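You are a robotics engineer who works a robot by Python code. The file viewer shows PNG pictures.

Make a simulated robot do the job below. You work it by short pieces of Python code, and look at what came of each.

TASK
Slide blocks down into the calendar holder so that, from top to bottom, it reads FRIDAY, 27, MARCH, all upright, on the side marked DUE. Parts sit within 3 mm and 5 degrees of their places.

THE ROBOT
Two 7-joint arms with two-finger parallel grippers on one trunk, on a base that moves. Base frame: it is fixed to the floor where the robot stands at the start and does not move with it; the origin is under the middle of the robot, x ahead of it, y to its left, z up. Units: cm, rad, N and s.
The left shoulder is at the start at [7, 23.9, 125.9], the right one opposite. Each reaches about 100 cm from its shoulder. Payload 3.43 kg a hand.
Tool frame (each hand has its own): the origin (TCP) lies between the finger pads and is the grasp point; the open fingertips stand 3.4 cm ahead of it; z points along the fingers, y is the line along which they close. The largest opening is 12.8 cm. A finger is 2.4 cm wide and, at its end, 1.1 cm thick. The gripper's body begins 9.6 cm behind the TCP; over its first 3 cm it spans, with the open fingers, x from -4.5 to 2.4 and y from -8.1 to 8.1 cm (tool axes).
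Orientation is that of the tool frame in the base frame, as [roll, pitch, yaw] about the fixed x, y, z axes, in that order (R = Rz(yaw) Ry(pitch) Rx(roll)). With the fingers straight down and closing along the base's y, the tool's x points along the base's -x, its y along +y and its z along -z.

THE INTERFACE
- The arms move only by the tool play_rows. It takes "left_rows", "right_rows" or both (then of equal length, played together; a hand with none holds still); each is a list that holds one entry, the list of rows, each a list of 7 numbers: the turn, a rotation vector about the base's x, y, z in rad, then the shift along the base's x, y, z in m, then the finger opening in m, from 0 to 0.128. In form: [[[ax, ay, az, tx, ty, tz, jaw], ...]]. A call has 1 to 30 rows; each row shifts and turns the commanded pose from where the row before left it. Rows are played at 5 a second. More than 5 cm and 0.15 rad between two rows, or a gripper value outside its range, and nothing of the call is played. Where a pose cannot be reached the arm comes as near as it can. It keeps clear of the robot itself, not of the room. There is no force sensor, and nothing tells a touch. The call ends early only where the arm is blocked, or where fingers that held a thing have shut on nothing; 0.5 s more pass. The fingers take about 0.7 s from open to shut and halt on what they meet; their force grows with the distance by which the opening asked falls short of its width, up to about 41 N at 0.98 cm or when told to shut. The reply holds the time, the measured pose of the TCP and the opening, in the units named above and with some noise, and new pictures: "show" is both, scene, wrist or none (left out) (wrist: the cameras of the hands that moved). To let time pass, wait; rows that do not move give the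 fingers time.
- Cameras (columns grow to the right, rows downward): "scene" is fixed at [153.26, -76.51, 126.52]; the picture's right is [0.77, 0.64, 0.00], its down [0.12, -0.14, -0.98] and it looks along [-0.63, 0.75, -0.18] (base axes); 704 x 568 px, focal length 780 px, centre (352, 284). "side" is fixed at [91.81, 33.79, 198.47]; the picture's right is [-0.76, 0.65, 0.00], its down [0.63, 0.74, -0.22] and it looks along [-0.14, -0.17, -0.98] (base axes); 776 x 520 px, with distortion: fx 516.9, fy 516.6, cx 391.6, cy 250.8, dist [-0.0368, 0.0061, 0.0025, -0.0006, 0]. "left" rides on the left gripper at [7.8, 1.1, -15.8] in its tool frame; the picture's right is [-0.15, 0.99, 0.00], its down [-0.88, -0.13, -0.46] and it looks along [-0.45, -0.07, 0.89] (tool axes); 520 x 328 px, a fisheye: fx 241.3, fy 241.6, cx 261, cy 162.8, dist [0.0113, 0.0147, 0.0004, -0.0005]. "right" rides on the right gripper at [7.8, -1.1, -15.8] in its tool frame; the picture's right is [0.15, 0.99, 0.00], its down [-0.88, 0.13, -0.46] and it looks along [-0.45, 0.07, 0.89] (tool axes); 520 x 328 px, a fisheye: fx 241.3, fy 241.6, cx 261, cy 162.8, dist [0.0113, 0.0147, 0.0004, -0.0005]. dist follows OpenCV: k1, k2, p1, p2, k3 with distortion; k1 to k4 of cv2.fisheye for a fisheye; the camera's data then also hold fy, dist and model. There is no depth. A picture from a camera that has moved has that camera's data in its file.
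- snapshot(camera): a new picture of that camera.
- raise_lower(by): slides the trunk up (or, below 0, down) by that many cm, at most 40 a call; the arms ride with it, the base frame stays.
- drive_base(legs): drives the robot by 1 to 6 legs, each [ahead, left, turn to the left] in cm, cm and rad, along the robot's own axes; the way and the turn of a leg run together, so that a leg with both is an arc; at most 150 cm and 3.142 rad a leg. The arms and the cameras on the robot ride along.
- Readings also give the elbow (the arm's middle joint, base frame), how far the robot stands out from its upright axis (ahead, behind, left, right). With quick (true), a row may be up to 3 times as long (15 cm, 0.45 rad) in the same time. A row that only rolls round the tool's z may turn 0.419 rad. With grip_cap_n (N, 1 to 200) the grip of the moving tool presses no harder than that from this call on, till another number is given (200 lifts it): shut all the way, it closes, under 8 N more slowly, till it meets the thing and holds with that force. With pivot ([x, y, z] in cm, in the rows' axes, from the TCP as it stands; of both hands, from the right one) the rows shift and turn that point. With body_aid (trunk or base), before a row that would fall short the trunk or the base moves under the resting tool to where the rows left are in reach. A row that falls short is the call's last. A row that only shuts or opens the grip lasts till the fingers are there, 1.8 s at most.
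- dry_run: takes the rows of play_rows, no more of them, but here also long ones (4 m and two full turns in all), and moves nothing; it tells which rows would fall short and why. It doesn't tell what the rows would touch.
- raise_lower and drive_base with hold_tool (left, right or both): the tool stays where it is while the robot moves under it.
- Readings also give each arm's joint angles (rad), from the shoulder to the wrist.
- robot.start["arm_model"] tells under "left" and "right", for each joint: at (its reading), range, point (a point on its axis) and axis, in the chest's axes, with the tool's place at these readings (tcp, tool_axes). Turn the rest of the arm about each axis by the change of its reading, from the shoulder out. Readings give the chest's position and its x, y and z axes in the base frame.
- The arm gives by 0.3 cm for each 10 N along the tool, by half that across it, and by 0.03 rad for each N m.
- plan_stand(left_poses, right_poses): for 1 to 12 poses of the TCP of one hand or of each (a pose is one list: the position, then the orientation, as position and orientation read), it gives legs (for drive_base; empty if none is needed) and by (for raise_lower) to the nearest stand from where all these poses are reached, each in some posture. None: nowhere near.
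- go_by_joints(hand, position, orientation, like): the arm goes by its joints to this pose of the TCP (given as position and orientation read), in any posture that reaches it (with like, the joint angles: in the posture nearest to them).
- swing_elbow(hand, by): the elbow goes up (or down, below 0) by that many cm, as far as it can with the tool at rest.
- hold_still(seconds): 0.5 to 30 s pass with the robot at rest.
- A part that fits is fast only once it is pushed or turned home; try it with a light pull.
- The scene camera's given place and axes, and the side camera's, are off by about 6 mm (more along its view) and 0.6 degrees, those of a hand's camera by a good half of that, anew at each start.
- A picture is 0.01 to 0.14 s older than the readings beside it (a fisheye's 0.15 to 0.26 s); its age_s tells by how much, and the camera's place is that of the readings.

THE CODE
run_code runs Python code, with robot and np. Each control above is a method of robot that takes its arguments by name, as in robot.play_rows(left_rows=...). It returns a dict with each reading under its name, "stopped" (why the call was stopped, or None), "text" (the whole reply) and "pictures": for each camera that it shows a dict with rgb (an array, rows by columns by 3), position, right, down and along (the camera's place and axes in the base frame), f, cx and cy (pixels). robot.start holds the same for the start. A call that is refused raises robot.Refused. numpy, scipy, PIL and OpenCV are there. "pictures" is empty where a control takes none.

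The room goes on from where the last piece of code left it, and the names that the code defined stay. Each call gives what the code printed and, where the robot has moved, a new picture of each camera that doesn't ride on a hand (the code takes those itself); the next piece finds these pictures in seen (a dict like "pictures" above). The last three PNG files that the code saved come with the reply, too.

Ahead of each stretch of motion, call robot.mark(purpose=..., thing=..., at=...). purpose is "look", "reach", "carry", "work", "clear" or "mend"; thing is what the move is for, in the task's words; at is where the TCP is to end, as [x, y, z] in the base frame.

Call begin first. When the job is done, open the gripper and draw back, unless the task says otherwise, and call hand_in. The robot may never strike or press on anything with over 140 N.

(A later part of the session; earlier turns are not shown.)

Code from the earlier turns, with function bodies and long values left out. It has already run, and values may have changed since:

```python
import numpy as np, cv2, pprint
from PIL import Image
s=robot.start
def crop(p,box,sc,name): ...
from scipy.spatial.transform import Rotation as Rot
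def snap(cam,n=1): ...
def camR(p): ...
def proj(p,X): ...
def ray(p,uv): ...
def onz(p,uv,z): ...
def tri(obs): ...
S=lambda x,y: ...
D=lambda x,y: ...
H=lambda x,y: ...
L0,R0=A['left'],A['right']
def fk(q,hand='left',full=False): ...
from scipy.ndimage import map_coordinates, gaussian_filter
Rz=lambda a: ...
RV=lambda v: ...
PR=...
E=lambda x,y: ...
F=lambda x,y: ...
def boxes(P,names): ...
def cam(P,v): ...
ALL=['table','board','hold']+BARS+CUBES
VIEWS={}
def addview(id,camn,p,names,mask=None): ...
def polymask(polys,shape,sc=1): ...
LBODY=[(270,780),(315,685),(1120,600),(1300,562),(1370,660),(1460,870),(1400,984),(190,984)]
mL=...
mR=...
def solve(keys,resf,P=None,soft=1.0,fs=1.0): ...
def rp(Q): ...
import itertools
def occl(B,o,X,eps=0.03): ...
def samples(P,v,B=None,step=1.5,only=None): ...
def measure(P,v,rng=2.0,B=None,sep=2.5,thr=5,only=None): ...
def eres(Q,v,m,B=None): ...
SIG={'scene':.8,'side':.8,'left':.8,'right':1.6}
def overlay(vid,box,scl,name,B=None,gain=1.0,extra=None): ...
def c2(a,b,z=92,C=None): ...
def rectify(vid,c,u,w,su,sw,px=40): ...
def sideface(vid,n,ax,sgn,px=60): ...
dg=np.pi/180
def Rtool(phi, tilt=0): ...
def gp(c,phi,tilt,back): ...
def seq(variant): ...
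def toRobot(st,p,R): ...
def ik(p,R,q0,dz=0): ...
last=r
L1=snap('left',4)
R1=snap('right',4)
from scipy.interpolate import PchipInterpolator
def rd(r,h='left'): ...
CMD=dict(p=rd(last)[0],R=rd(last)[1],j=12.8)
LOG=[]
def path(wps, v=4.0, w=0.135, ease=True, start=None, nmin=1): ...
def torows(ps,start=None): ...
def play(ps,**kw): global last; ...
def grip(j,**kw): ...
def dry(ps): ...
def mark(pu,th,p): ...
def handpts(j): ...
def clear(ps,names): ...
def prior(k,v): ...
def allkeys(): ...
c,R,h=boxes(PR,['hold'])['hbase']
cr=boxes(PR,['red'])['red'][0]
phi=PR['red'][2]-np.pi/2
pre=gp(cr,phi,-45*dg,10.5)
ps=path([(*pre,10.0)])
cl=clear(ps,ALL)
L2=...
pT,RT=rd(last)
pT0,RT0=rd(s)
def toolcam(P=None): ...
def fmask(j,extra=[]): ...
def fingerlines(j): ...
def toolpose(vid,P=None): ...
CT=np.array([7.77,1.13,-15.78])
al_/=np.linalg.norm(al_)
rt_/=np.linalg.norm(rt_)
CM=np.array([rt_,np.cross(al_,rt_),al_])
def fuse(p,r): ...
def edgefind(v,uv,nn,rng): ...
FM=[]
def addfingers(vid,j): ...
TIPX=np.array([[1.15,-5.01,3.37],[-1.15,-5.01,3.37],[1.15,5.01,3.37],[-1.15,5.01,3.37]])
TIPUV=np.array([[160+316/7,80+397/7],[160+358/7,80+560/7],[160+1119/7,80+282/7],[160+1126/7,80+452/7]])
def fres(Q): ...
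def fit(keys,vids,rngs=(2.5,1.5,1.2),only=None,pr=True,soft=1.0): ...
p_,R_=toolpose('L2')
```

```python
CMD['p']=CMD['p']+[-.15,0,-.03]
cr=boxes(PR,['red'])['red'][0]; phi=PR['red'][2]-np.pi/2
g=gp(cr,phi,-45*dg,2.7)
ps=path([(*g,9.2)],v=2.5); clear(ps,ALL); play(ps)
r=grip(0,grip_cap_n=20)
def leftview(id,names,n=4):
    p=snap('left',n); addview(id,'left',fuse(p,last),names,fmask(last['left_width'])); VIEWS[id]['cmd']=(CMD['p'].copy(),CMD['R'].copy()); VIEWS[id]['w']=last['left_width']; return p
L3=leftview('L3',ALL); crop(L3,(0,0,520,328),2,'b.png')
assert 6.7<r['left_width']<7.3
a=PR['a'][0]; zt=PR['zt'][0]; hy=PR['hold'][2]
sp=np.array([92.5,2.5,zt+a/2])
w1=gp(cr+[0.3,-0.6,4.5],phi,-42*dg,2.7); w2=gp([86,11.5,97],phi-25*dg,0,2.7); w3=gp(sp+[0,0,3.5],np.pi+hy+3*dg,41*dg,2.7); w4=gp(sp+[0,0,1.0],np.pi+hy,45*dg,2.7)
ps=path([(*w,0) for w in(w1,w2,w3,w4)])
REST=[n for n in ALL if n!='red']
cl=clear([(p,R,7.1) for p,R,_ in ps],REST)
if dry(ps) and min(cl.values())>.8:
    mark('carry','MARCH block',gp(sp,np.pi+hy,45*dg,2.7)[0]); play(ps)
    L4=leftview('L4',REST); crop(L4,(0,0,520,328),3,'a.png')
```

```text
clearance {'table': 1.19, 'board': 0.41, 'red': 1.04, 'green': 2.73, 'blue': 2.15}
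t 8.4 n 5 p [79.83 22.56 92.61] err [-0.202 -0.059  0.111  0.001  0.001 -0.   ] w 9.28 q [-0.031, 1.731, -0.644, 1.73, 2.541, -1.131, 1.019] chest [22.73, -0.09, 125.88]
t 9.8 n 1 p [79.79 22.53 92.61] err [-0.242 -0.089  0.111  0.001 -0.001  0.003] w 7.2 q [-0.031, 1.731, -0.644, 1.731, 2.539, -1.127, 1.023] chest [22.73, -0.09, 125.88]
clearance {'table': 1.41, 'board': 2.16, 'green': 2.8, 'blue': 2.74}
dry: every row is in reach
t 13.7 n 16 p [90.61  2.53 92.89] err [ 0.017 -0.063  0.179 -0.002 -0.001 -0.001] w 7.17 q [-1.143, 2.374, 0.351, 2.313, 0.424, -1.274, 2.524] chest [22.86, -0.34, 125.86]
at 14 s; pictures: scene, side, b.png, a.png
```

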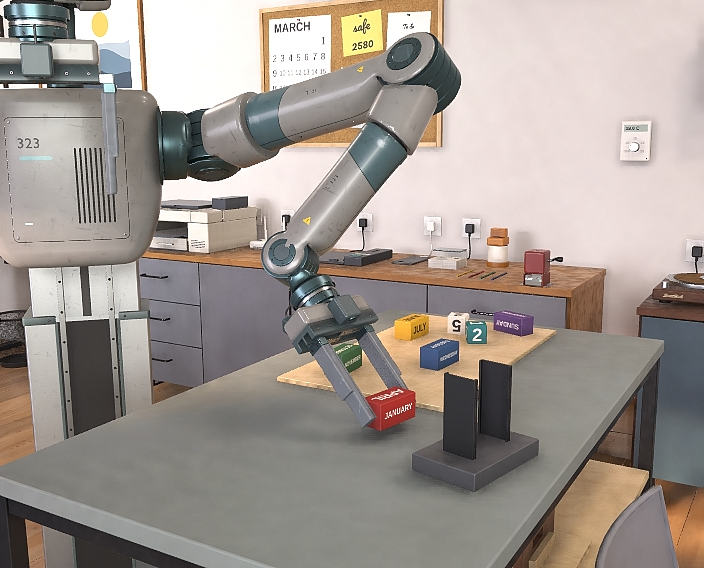

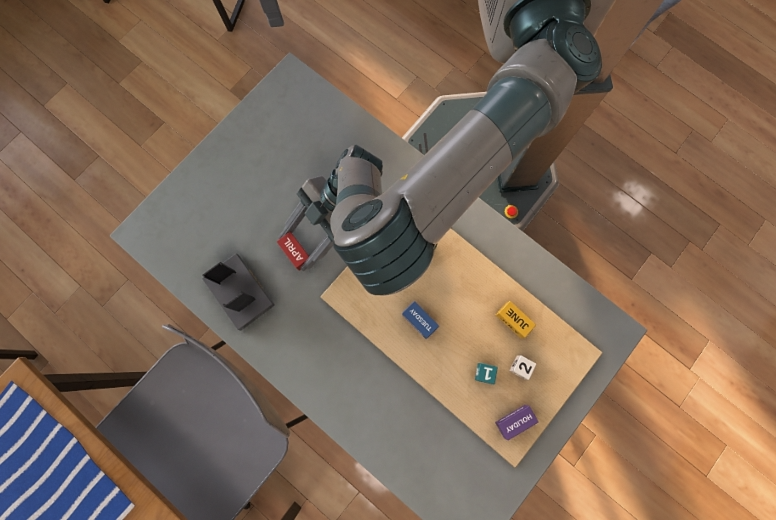

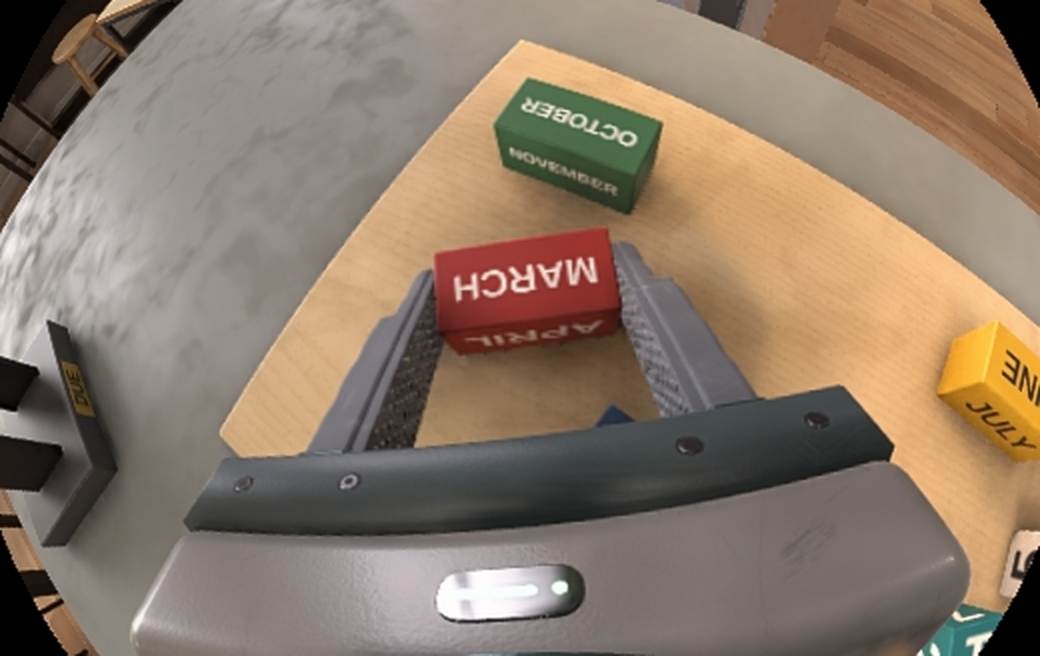

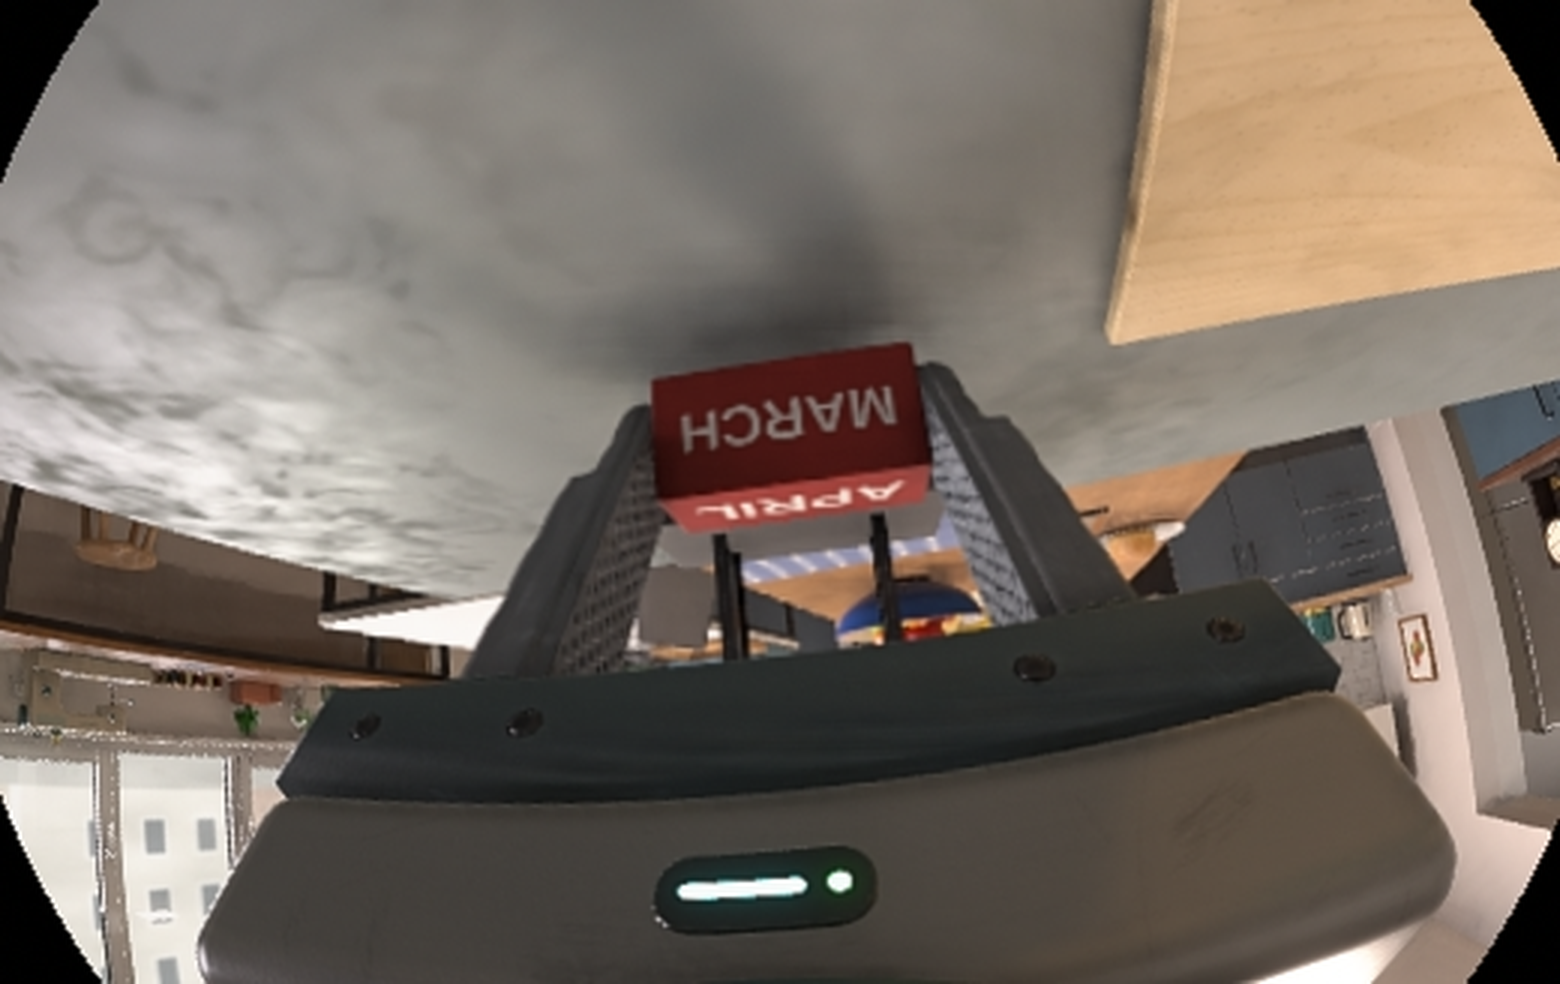

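```python
def handmask(camn,p,j=None,pose=None):
    C=cam(PR,dict(p=p,cam=camn,id='none')); pT,RT=rd(last) if pose is None else pose; j=last['left_width'] if j is None else j; polys=[]
    bx=[[[x,sy*(j/2+y),z] for x in(-1.2,1.2) for y in(0,t) for z in(z0,z1)] for sy in(-1,1) for z0,z1,t in((-0.5,3.4,1.1),(-9.6,0,2.0))]
    bx.append([[x,y,z] for x in(-4.5,9) for y in(-8.1,8.1) for z in(-9.6,-30)])
    side=np.sign((C['position']-pT)@RT[:,1])
    for X in bx: polys.append(cv2.convexHull(proj(C,pT+np.array(X)@RT.T).astype(np.float32))[:,0])
    return polymask(polys,p['rgb'].shape)
def fixview(id,camn,names,n=4):
    p=snap(camn,n); m=handmask(camn,p)
    if camn=='right': m|=mR
    addview(id,camn,p,names,m); return p
PR['red_h']=np.r_[sp+[0,0,1.15],0,0,hy+np.pi/2]
VIEWS['L4']['names']=['table','board','hold','red_h']
PR['red_g']=PR['red'].copy(); VIEWS['L3']['names']=REST+['red_g']
fixview('sc4','scene',['red_h','hold']); fixview('sd4','side',['red_h','hold'])
fit(['red_h','red_g','v_L4','v_L3'],['L3','L4','sc4','sd4'],(3,2),pr=False)
EXTRA=['fw','red_h','red_g']
M=fit(allkeys()+EXTRA,list(VIEWS),(2,1.3),pr=['c_left','fw','zt','tb','a','L','red_h','red_g','hold','v_L3','v_L4'])
def report(vid):
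    p_,R_=toolpose(vid); c=VIEWS[vid]['cmd']; print(vid,'actual-cmd',p_-c[0],Rot.from_matrix(R_@c[1].T).as_rotvec())
for i in('L2','L3','L4'): report(i)
def lowest(n):
    c,R,h=boxes(PR,[n])[n]; return np.sort([(c+R@(h*s_))[2] for s_ in itertools.product((-1,1),repeat=3)])[:4]
print('gap',lowest('red_h')-PR['zt'][0])
overlay('L4',(150,60,420,230),5,'a.png'); overlay('sc4',(340,350,550,500),6,'b.png')
```

```text
c_left [-0.131  0.201 -0.29   0.    -0.004  0.006] +- [0.025 0.031 0.071 0.001 0.001 0.001]
v_L3 [ 0.02  -0.089 -0.022 -0.001 -0.    -0.   ] +- [0.042 0.039 0.036 0.001 0.001 0.001]
v_L4 [-0.02   0.047  0.021 -0.     0.     0.001] +- [0.054 0.046 0.05  0.001 0.001 0.001]
zt [88.103] +- [0.069]
tb [0.763] +- [0.023]
a [3.485] +- [0.007]
L [7.113] +- [0.017]
hold [107.122   0.866  -0.048] +- [0.06  0.052 0.002]
fw [0.027] +- [0.022]
red_h [92.534  2.449 91.306  0.023  0.017  1.531] +- [0.054 0.051 0.063 0.007 0.008 0.007]
red_g [78.688 21.297 -0.729] +- [0.045 0.05  0.005]
{'sc0': (1163, 0.26), 'sd0': (738, 0.22), 'L0': (232, 0.21), 'R0': (356, 0.15), 'L1': (279, 0.24), 'R1': (411, 0.23), 'L2': (1048, 0.15), 'L3': (823, 0.19), 'L4': (257, 0.22), 'sc4': (425, 0.28), 'sd4': (102, 0.13)}
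L2 actual-cmd [-0.129  0.003 -0.038] [-0.001 -0.004  0.001]
L3 actual-cmd [-0.263 -0.144  0.185] [ 0.    -0.     0.001]
L4 actual-cmd [-0.062 -0.054  0.185] [-0.001  0.001  0.001]
gap [1.403 1.429 1.492 1.518]
at 14 s; pictures: a.png, b.png
```

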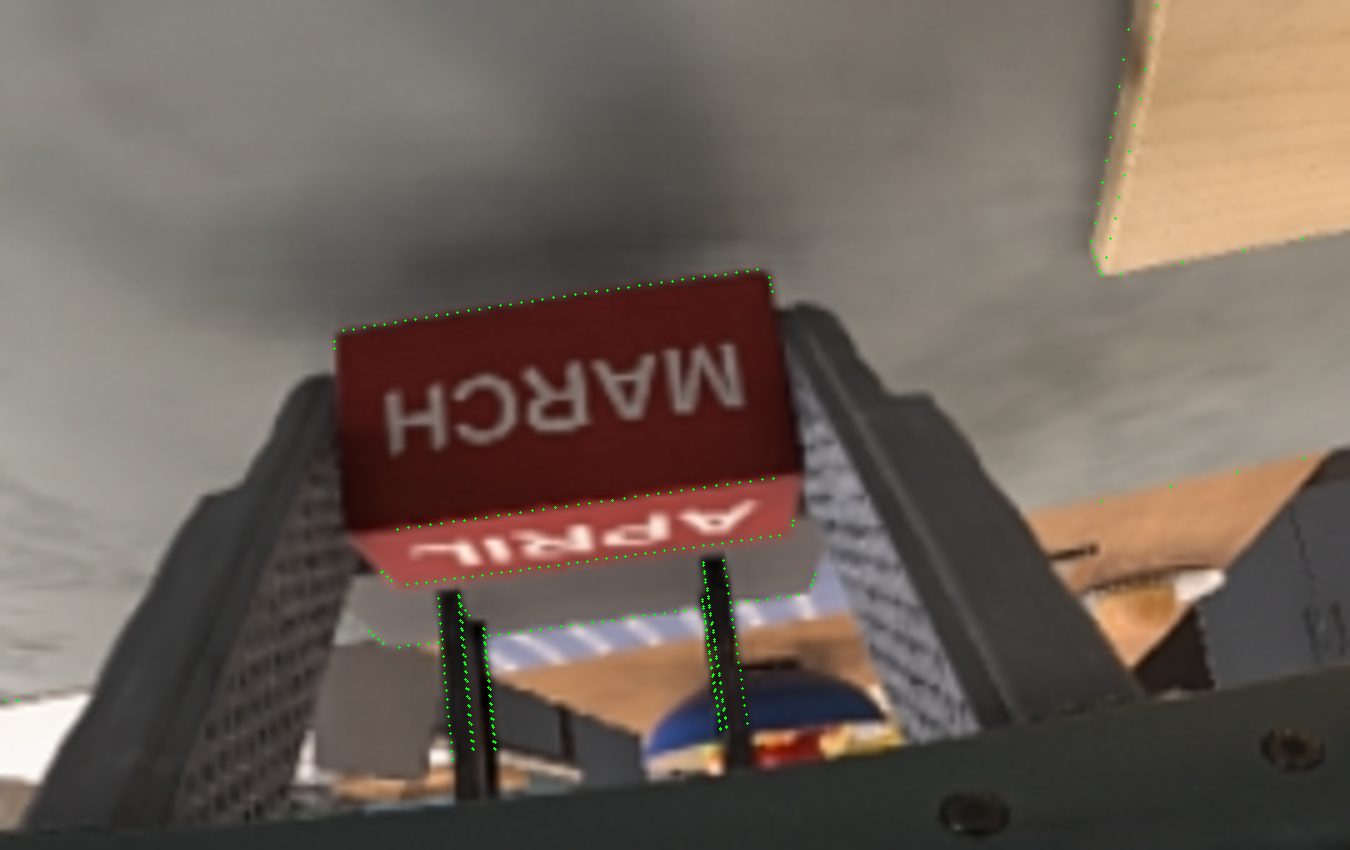

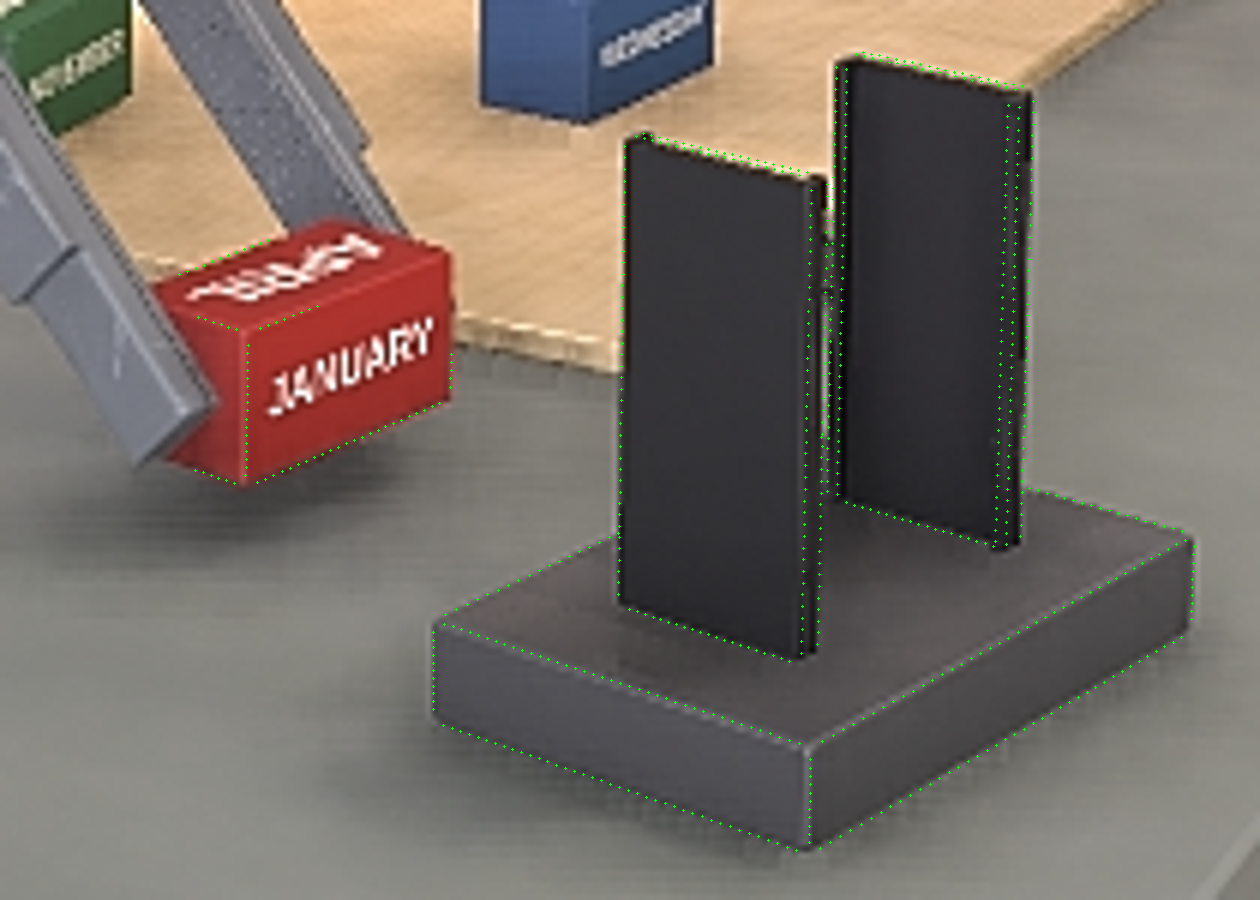

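```python
ps=path([(CMD['p']+[0,0,-1.42],CMD['R'],0)],v=0.9); play(ps)
cb=np.r_[PR['red_h'][:2],PR['zt'][0]+1.76]
g=gp(cb,np.pi/2+hy,0,2.5)
mark('reach','MARCH block',g[0])
grip(10.5)
PR['red_T']=np.r_[cb[:2],hy+np.pi/2]
ps=path([(*gp(cb+[0,0,.6],np.pi+hy-35*dg,24*dg,3.0),11.0),(*gp(cb+[0,0,.2],np.pi+hy-70*dg,7*dg,2.7),9.5),(*g,6.0)],w=.145)
cl=clear(ps,REST+['red_T'])
if dry(ps) and min(cl.values())>.3:
    play(ps)
    L5=leftview('L5',REST+['red_T']); fixview('sc5','scene',['red_T','hold'])
    fit(['red_T','v_L5'],['L5','sc5'],(3,2,1.3),pr=2); report('L5')
    overlay('L5',(0,0,520,328),3,'a.png')
```

```text
t 14.7 n 3 p [90.61  2.59 91.43] err [ 0.017 -0.003  0.139 -0.002 -0.001 -0.001] w 7.17 q [-1.157, 2.435, 0.288, 2.297, 0.386, -1.25, 2.616] chest [22.77, -0.23, 125.96]
t 15.3 n 1 p [90.66  2.54 91.39] err [ 0.067 -0.053  0.099 -0.002  0.001 -0.002] w 10.49 q [-1.157, 2.435, 0.29, 2.293, 0.387, -1.246, 2.616] chest [22.76, -0.23, 125.97]
clearance {'table': 0.14, 'board': 3.08, 'hbase': 4.24, 'wall-1': 4.79, 'lip-1-1': 4.76, 'wall1': 4.89, 'lip1-1': 4.88, 'red_T': 1.26}
dry: every row is in reach
at 15 s; pictures: scene, side
```

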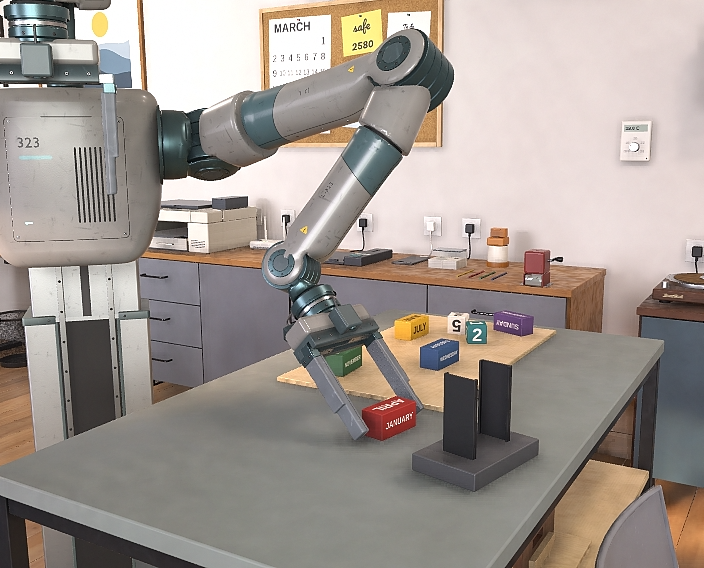

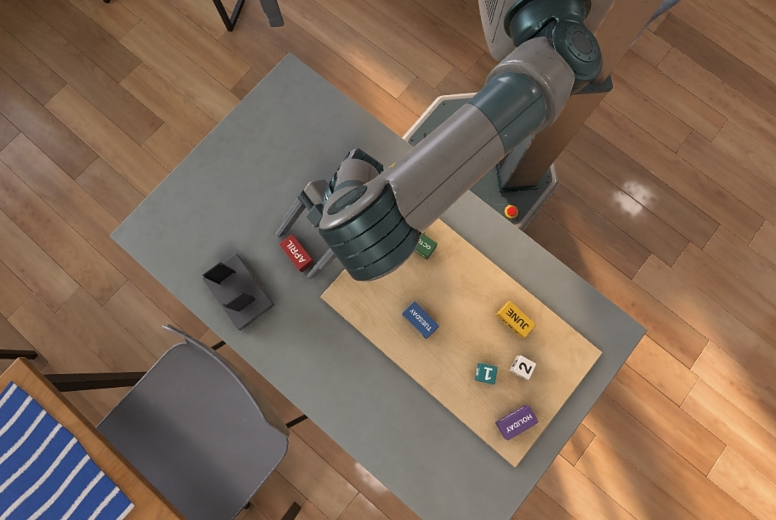

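```python
leftview('L4b',['table','board','hold','red_T']); fixview('sc4b','scene',['red_T']); fixview('sd4b','side',['red_T'])
fit(['red_T','v_L4b'],['L4b','sc4b','sd4b'],(3,2,1.3),pr=2)
cb=boxes(PR,['red_T'])['red_T'][0]
g=gp(cb,PR['red_T'][2],0,2.5)
ps=path([(*gp(cb+[0,0,.7],np.pi+hy-4*dg,42*dg,3.0),10.5),(*gp(cb+[0,0,1.2],np.pi+hy-35*dg,24*dg,3.0),10.5),(*gp(cb+[0,0,.6],np.pi+hy-70*dg,7*dg,2.7),9.5),(*g,6.0)],w=.145)
cl=clear(ps,REST+['red_T'])
if dry(ps) and min(cl.values())>.3:
    play(ps)
    L5=leftview('L5',REST+['red_T']); fixview('sc5','scene',['red_T','hold'])
    fit(['red_T','v_L5'],['L5','sc5','L4b','sc4b','sd4b'],(3,2,1.3),pr=2); report('L5')
    overlay('L5',(0,0,520,328),3,'a.png')
```

```text
red_T [92.497  2.638  1.528] +- [0.02  0.017 0.006]
v_L4b [-0.069  0.065  0.029  0.    -0.002  0.002] +- [0.03  0.033 0.023 0.001 0.001 0.001]
{'L4b': (409, 0.18), 'sc4b': (100, 0.19), 'sd4b': (47, 0.14)}
clearance {'table': 0.84, 'board': 3.63, 'hbase': 4.32, 'wall-1': 4.88, 'lip-1-1': 4.84, 'wall1': 4.93, 'lip1-1': 4.92, 'red_T': 1.26}
dry: every row is in reach
t 19.7 n 14 p [92.27  2.57 92.43] err [-0.227 -0.068  0.084 -0.006  0.003 -0.001] w 6.2 q [-0.981, 2.37, 0.314, 1.815, 1.92, -0.723, -0.394] chest [22.7, -0.25, 125.88]
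red_T [92.503  2.652  1.538] +- [0.01  0.007 0.003]
v_L5 [-0.037  0.082  0.073  0.004  0.001  0.   ] +- [0.022 0.018 0.01  0.001 0.001 0.   ]
{'L5': (629, 0.35), 'sc5': (424, 0.3), 'L4b': (405, 0.18), 'sc4b': (101, 0.17), 'sd4b': (49, 0.11)}
L5 actual-cmd [-0.258  0.062  0.223] [-0.002  0.004 -0.   ]
at 20 s; pictures: scene, side, a.png
```

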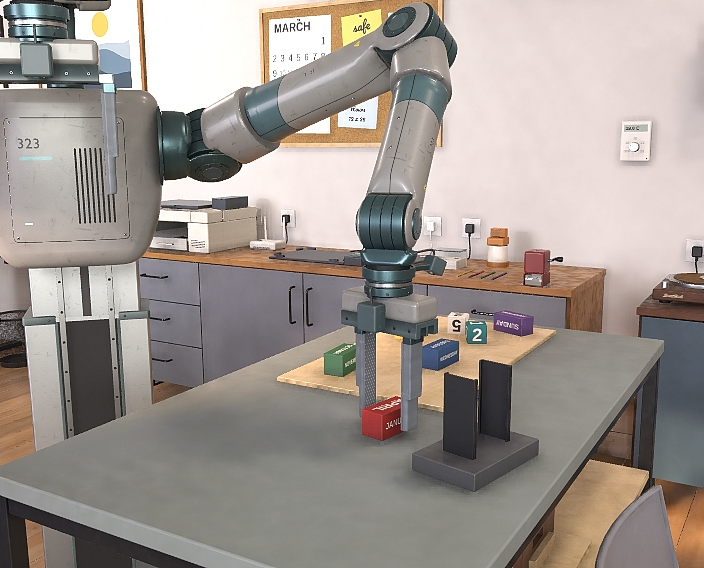

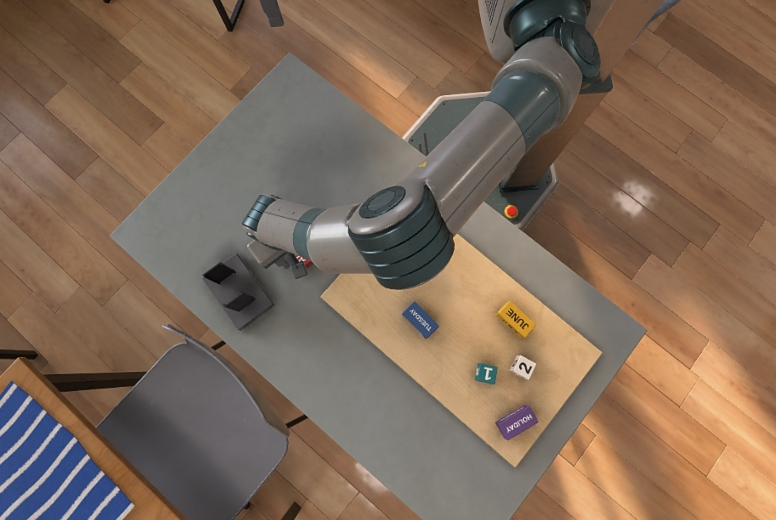

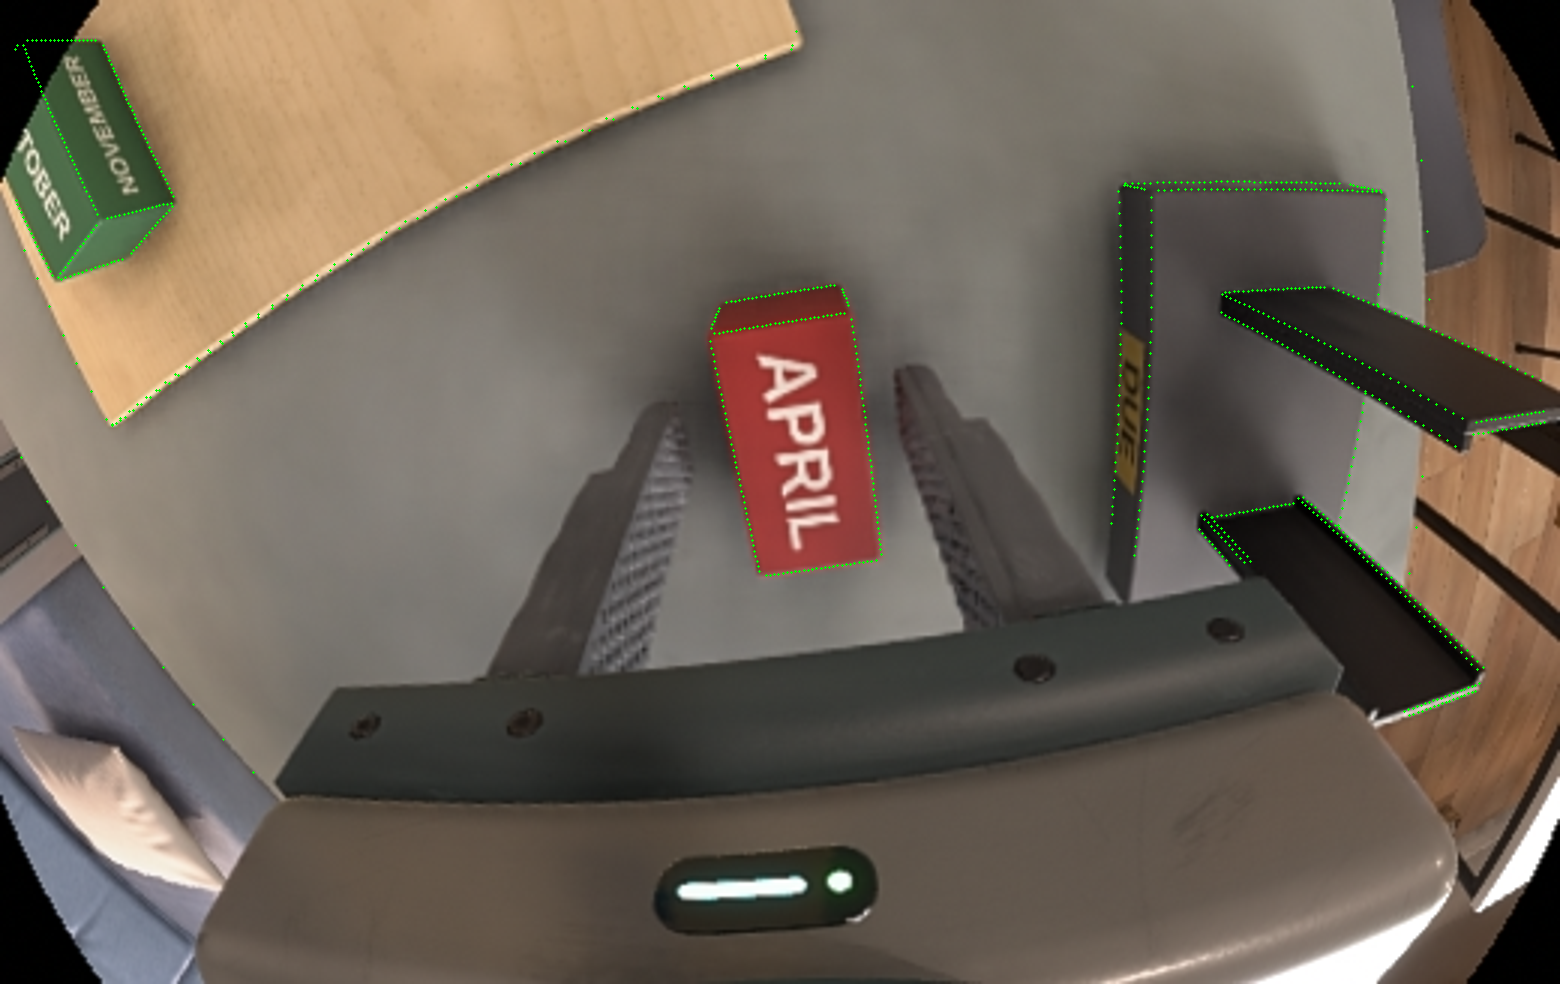

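```python
PR['rb']=np.array([.1,.15,.3,.1])
def eres(Q,v,m,B=None):
    B=boxes(Q,v['names']) if B is None else B; X=np.zeros((len(m['n']),3)); C=cam(Q,v)
    if 'grp' not in m: m['grp']={n:np.where(m['n']==n)[0] for n in set(m['n'])}
    for n,k in m['grp'].items():
        c,R,h=B[n]; U=m['U'][k]; Xl=U*h
        r=Q['rb'][1] if n=='hbase' else Q['rb'][2] if n=='table' else Q['rb'][3] if n=='board' else 0.02 if n[:3] in('wal','lip') else Q['rb'][0]
        ax=np.eye(3)[m['e'][k]//4]; sg=U*(1-ax); d=((C['position']-c)@R-Xl)*(1-ax); d/=np.linalg.norm(d,axis=1)[:,None]
        both=((d*sg)>0).sum(1)==2; nr=np.cross(ax,d); nr*=np.sign((nr*sg).sum(1))[:,None]
        nr=np.where(both[:,None],sg*.707,nr)
        X[k]=c+(Xl+r*(nr-sg))@R.T
    return ((proj(C,X)-m['uv'])*m['nn']).sum(1)
yy,xx=np.mgrid[:328,:520]; VIG=np.hypot(xx-261,yy-163)>272
for v in VIEWS.values():
    if v['cam'] in('left','right'): v['mask']=v['mask']|VIG
_fm=fmask
def fmask(j,extra=[]): return _fm(j,extra)|VIG
EXTRA=['fw','red_h','red_g','red_T','rb','hu']
import time; t0=time.time()
M=fit(allkeys()+EXTRA,list(VIEWS),(1.8,1.3),pr=['c_left','fw','zt','tb','a','L','rb','hu','hb','hold','red_T']); print(time.time()-t0)
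def gcrop(p,box,scl,name,gam=1.8):
    im=np.array(Image.fromarray(p['rgb']).crop(box).resize((int((box[2]-box[0])*scl),int((box[3]-box[1])*scl)),Image.BICUBIC)); Image.fromarray((255*(im/255.)**(1/gam)).astype(np.uint8)).save(name)
gcrop(L5,(390,85,520,250),8,'a.png'); overlay('L5',(390,85,520,250),8,'b.png',gain=1.8); report('L5')
```

```text
c_left [-0.147  0.177 -0.434 -0.002 -0.004  0.006] +- [0.021 0.025 0.059 0.001 0.001 0.001]
zt [88.024] +- [0.049]
tb [0.808] +- [0.02]
a [3.573] +- [0.014]
L [7.189] +- [0.019]
hb [ 8.975 13.943  2.224] +- [0.029 0.035 0.018]
hold [107.266   0.78   -0.048] +- [0.051 0.041 0.002]
fw [0.067] +- [0.018]
red_T [92.529  2.593  1.535] +- [0.037 0.035 0.003]
rb [0.122 0.215 0.092 0.27 ] +- [0.026 0.035 0.104 0.077]
hu [4.275 7.944 9.586 0.281 0.668] +- [0.016 0.021 0.034 0.017 0.012]
{'sc0': (1182, 0.21), 'sd0': (747, 0.16), 'L0': (248, 0.19), 'R0': (362, 0.19), 'L1': (283, 0.17), 'R1': (402, 0.24), 'L2': (1070, 0.14), 'L3': (794, 0.2), 'L4': (261, 0.15), 'sc4': (453, 0.21), 'sd4': (103, 0.1), 'L4b': (403, 0.15), 'sc4b': (101, 0.17), 'sd4b': (45, 0.1), 'L5': (638, 0.2), 'sc5': (459, 0.21)}
36.54400062561035
L5 actual-cmd [-0.222 -0.     0.194] [-0.003  0.004 -0.   ]
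at 20 s; pictures: a.png, b.png
```

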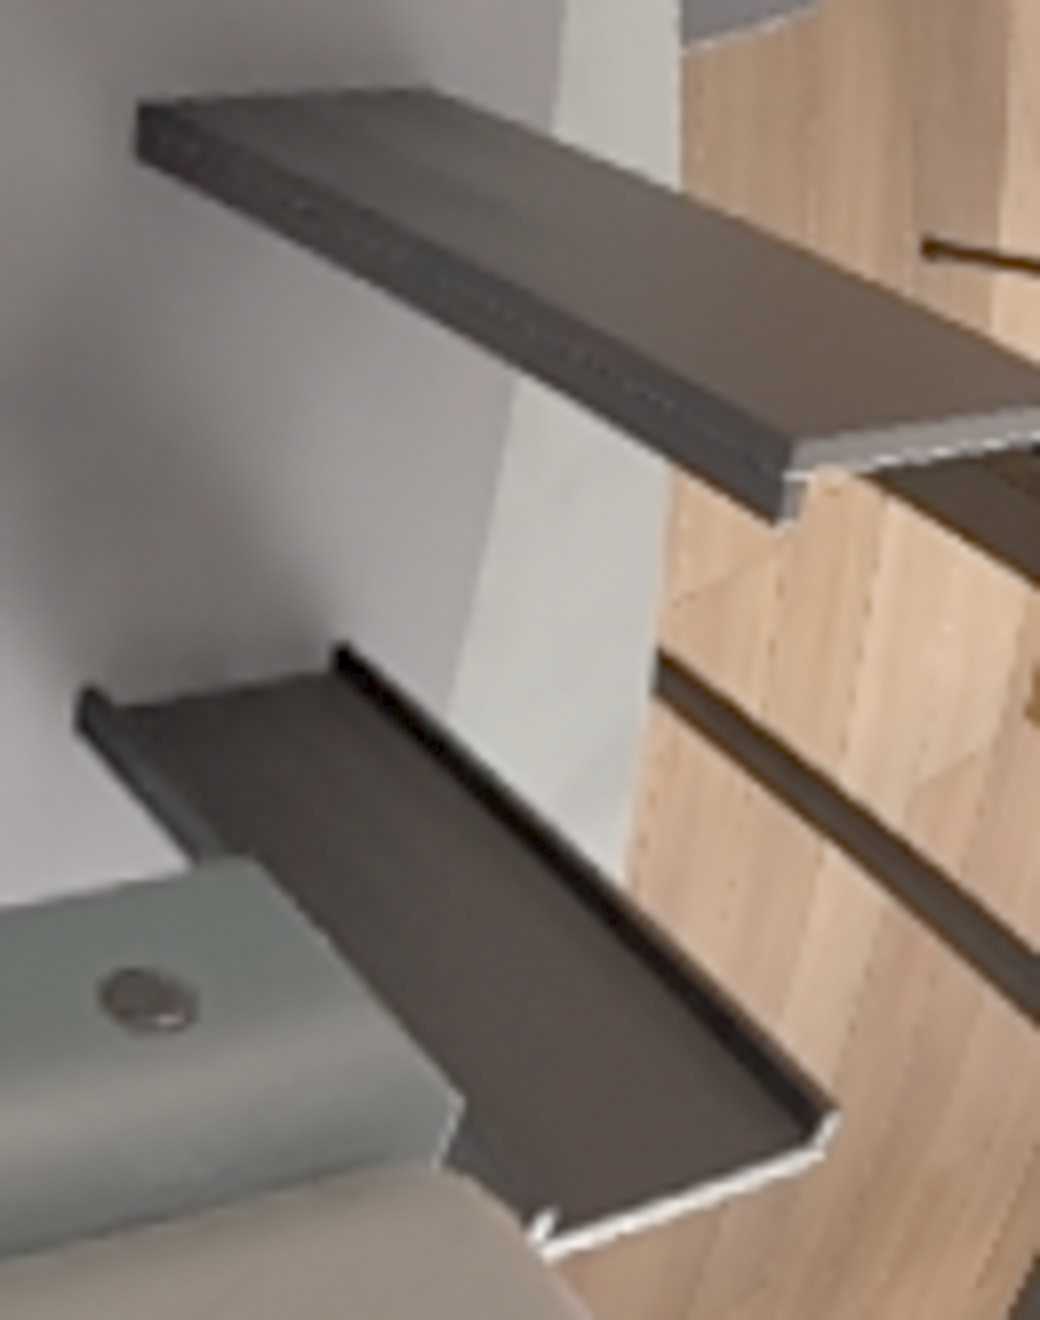

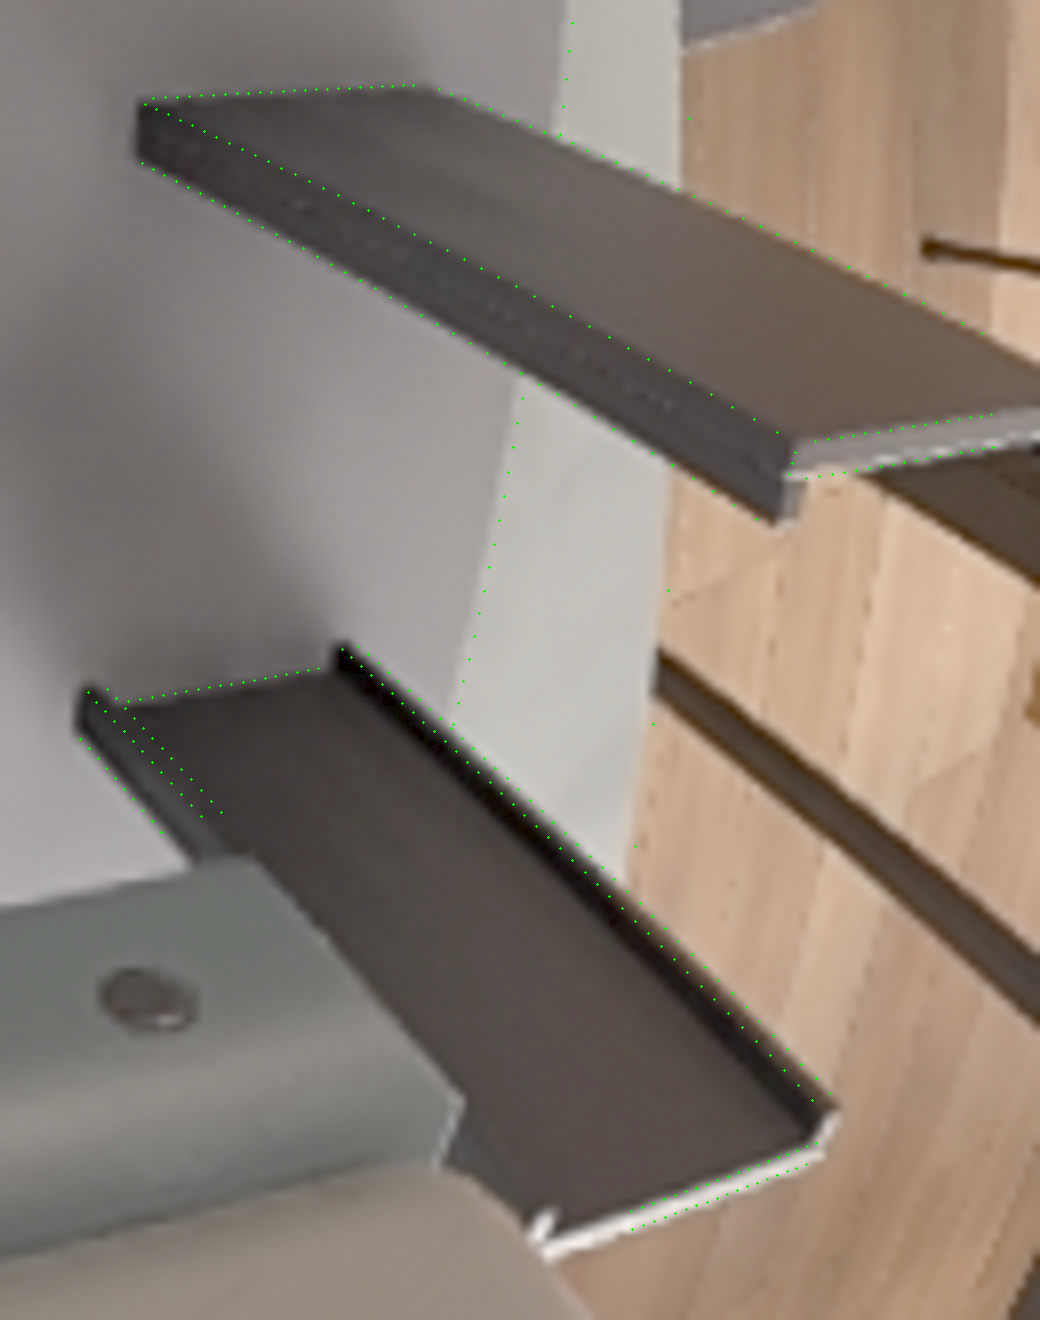

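```python
r=grip(0,grip_cap_n=15); assert 3.2<r['left_width']<3.8
PR['red_Tg']=PR['red_T'].copy()+[-.2,0,0]
L6=leftview('L6',REST+['red_Tg']); fixview('sc6','scene',['red_Tg'])
fit(['red_Tg','v_L6'],['L6','sc6'],(3,2,1.3),pr=2); report('L6')
def inhand(vid,n):
    p_,R_=toolpose(vid); c,R,h=boxes(PR,[n])[n]; return (c-p_)@R_,R_.T@R
ih=inhand('L6','red_Tg'); print(ih)
hy=PR['hold'][2]; a=PR['a'][0]; ZB=PR['zt'][0]+PR['hb'][2]; ZTOP=ZB+PR['hu'][2]; HC=PR['hold'][:2].copy()
Rg=Rz(hy+np.pi/2-PR['red_Tg'][2])@CMD['R']; off=np.array([-.15,0,.15])
def tcp_for(c,R=None): return np.array(c)-(Rg if R is None else R)@ih[0]-off
hov=np.r_[HC,ZTOP+a/2+.55]
ps=path([(tcp_for(cb+[1,-.1,7.5]),Rg,0),(tcp_for([99.5,1.6,hov[2]+1.3]),Rg,0),(tcp_for(hov+[-1.5,.1,1.1]),Rg,0),(tcp_for(hov),Rg,0)],v=3.5)
print(np.array([p for p,_,_ in ps]))
if dry(ps):
    mark('carry','MARCH block',tcp_for(np.r_[HC,ZB+a/2])); play(ps)
    PR['red_i']=np.r_[hov,0,0,hy+np.pi/2]
    L7=leftview('L7',REST+['red_i']); S7=fixview('sc7','scene',['red_i','hold']); R7=fixview('R7','right',['red_i']+REST)
    crop(L7,(160,40,380,230),6,'a.png'); crop(S7,(420,300,540,420),9,'b.png')
```

```text
t 22.2 n 1 p [92.26  2.6  92.48] err [-0.237 -0.038  0.134 -0.004  0.002 -0.001] w 3.56 q [-0.979, 2.368, 0.314, 1.819, 1.915, -0.723, -0.391] chest [22.69, -0.24, 125.88]
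red_Tg [92.28   2.637  1.525] +- [0.016 0.012 0.005]
v_L6 [ 0.026  0.073  0.024  0.002  0.001 -0.001] +- [0.025 0.017 0.01  0.001 0.001 0.   ]
{'L6': (616, 0.19), 'sc6': (80, 0.27)}
L6 actual-cmd [-0.223  0.049  0.235] [-0.003  0.004 -0.002]
(array([-0.04 ,  0.018,  2.771]), array([[ 1.   ,  0.002, -0.003],
       [ 0.002, -1.   , -0.003],
       [-0.003,  0.003, -1.   ]]))
[[ 92.544   2.636  93.856]
 [ 92.903   2.618  96.854]
 [ 93.667   2.576 100.086]
 [ 95.236   2.344 102.99 ]
 [ 97.558   1.955 105.316]
 [100.677   1.503 106.086]
 [103.976   1.106 106.005]
 [106.465   0.879 105.658]
 [107.401   0.821 104.791]]
dry: every row is in reach
t 24.6 n 9 p [107.24   0.87 104.61] err [-0.161  0.049 -0.181 -0.007  0.007  0.   ] w 3.56 q [-1.033, 2.426, 0.517, 1.213, 2.246, -1.147, -0.88] chest [22.8, -0.29, 125.93]
at 25 s; pictures: scene, side, a.png, b.png
```

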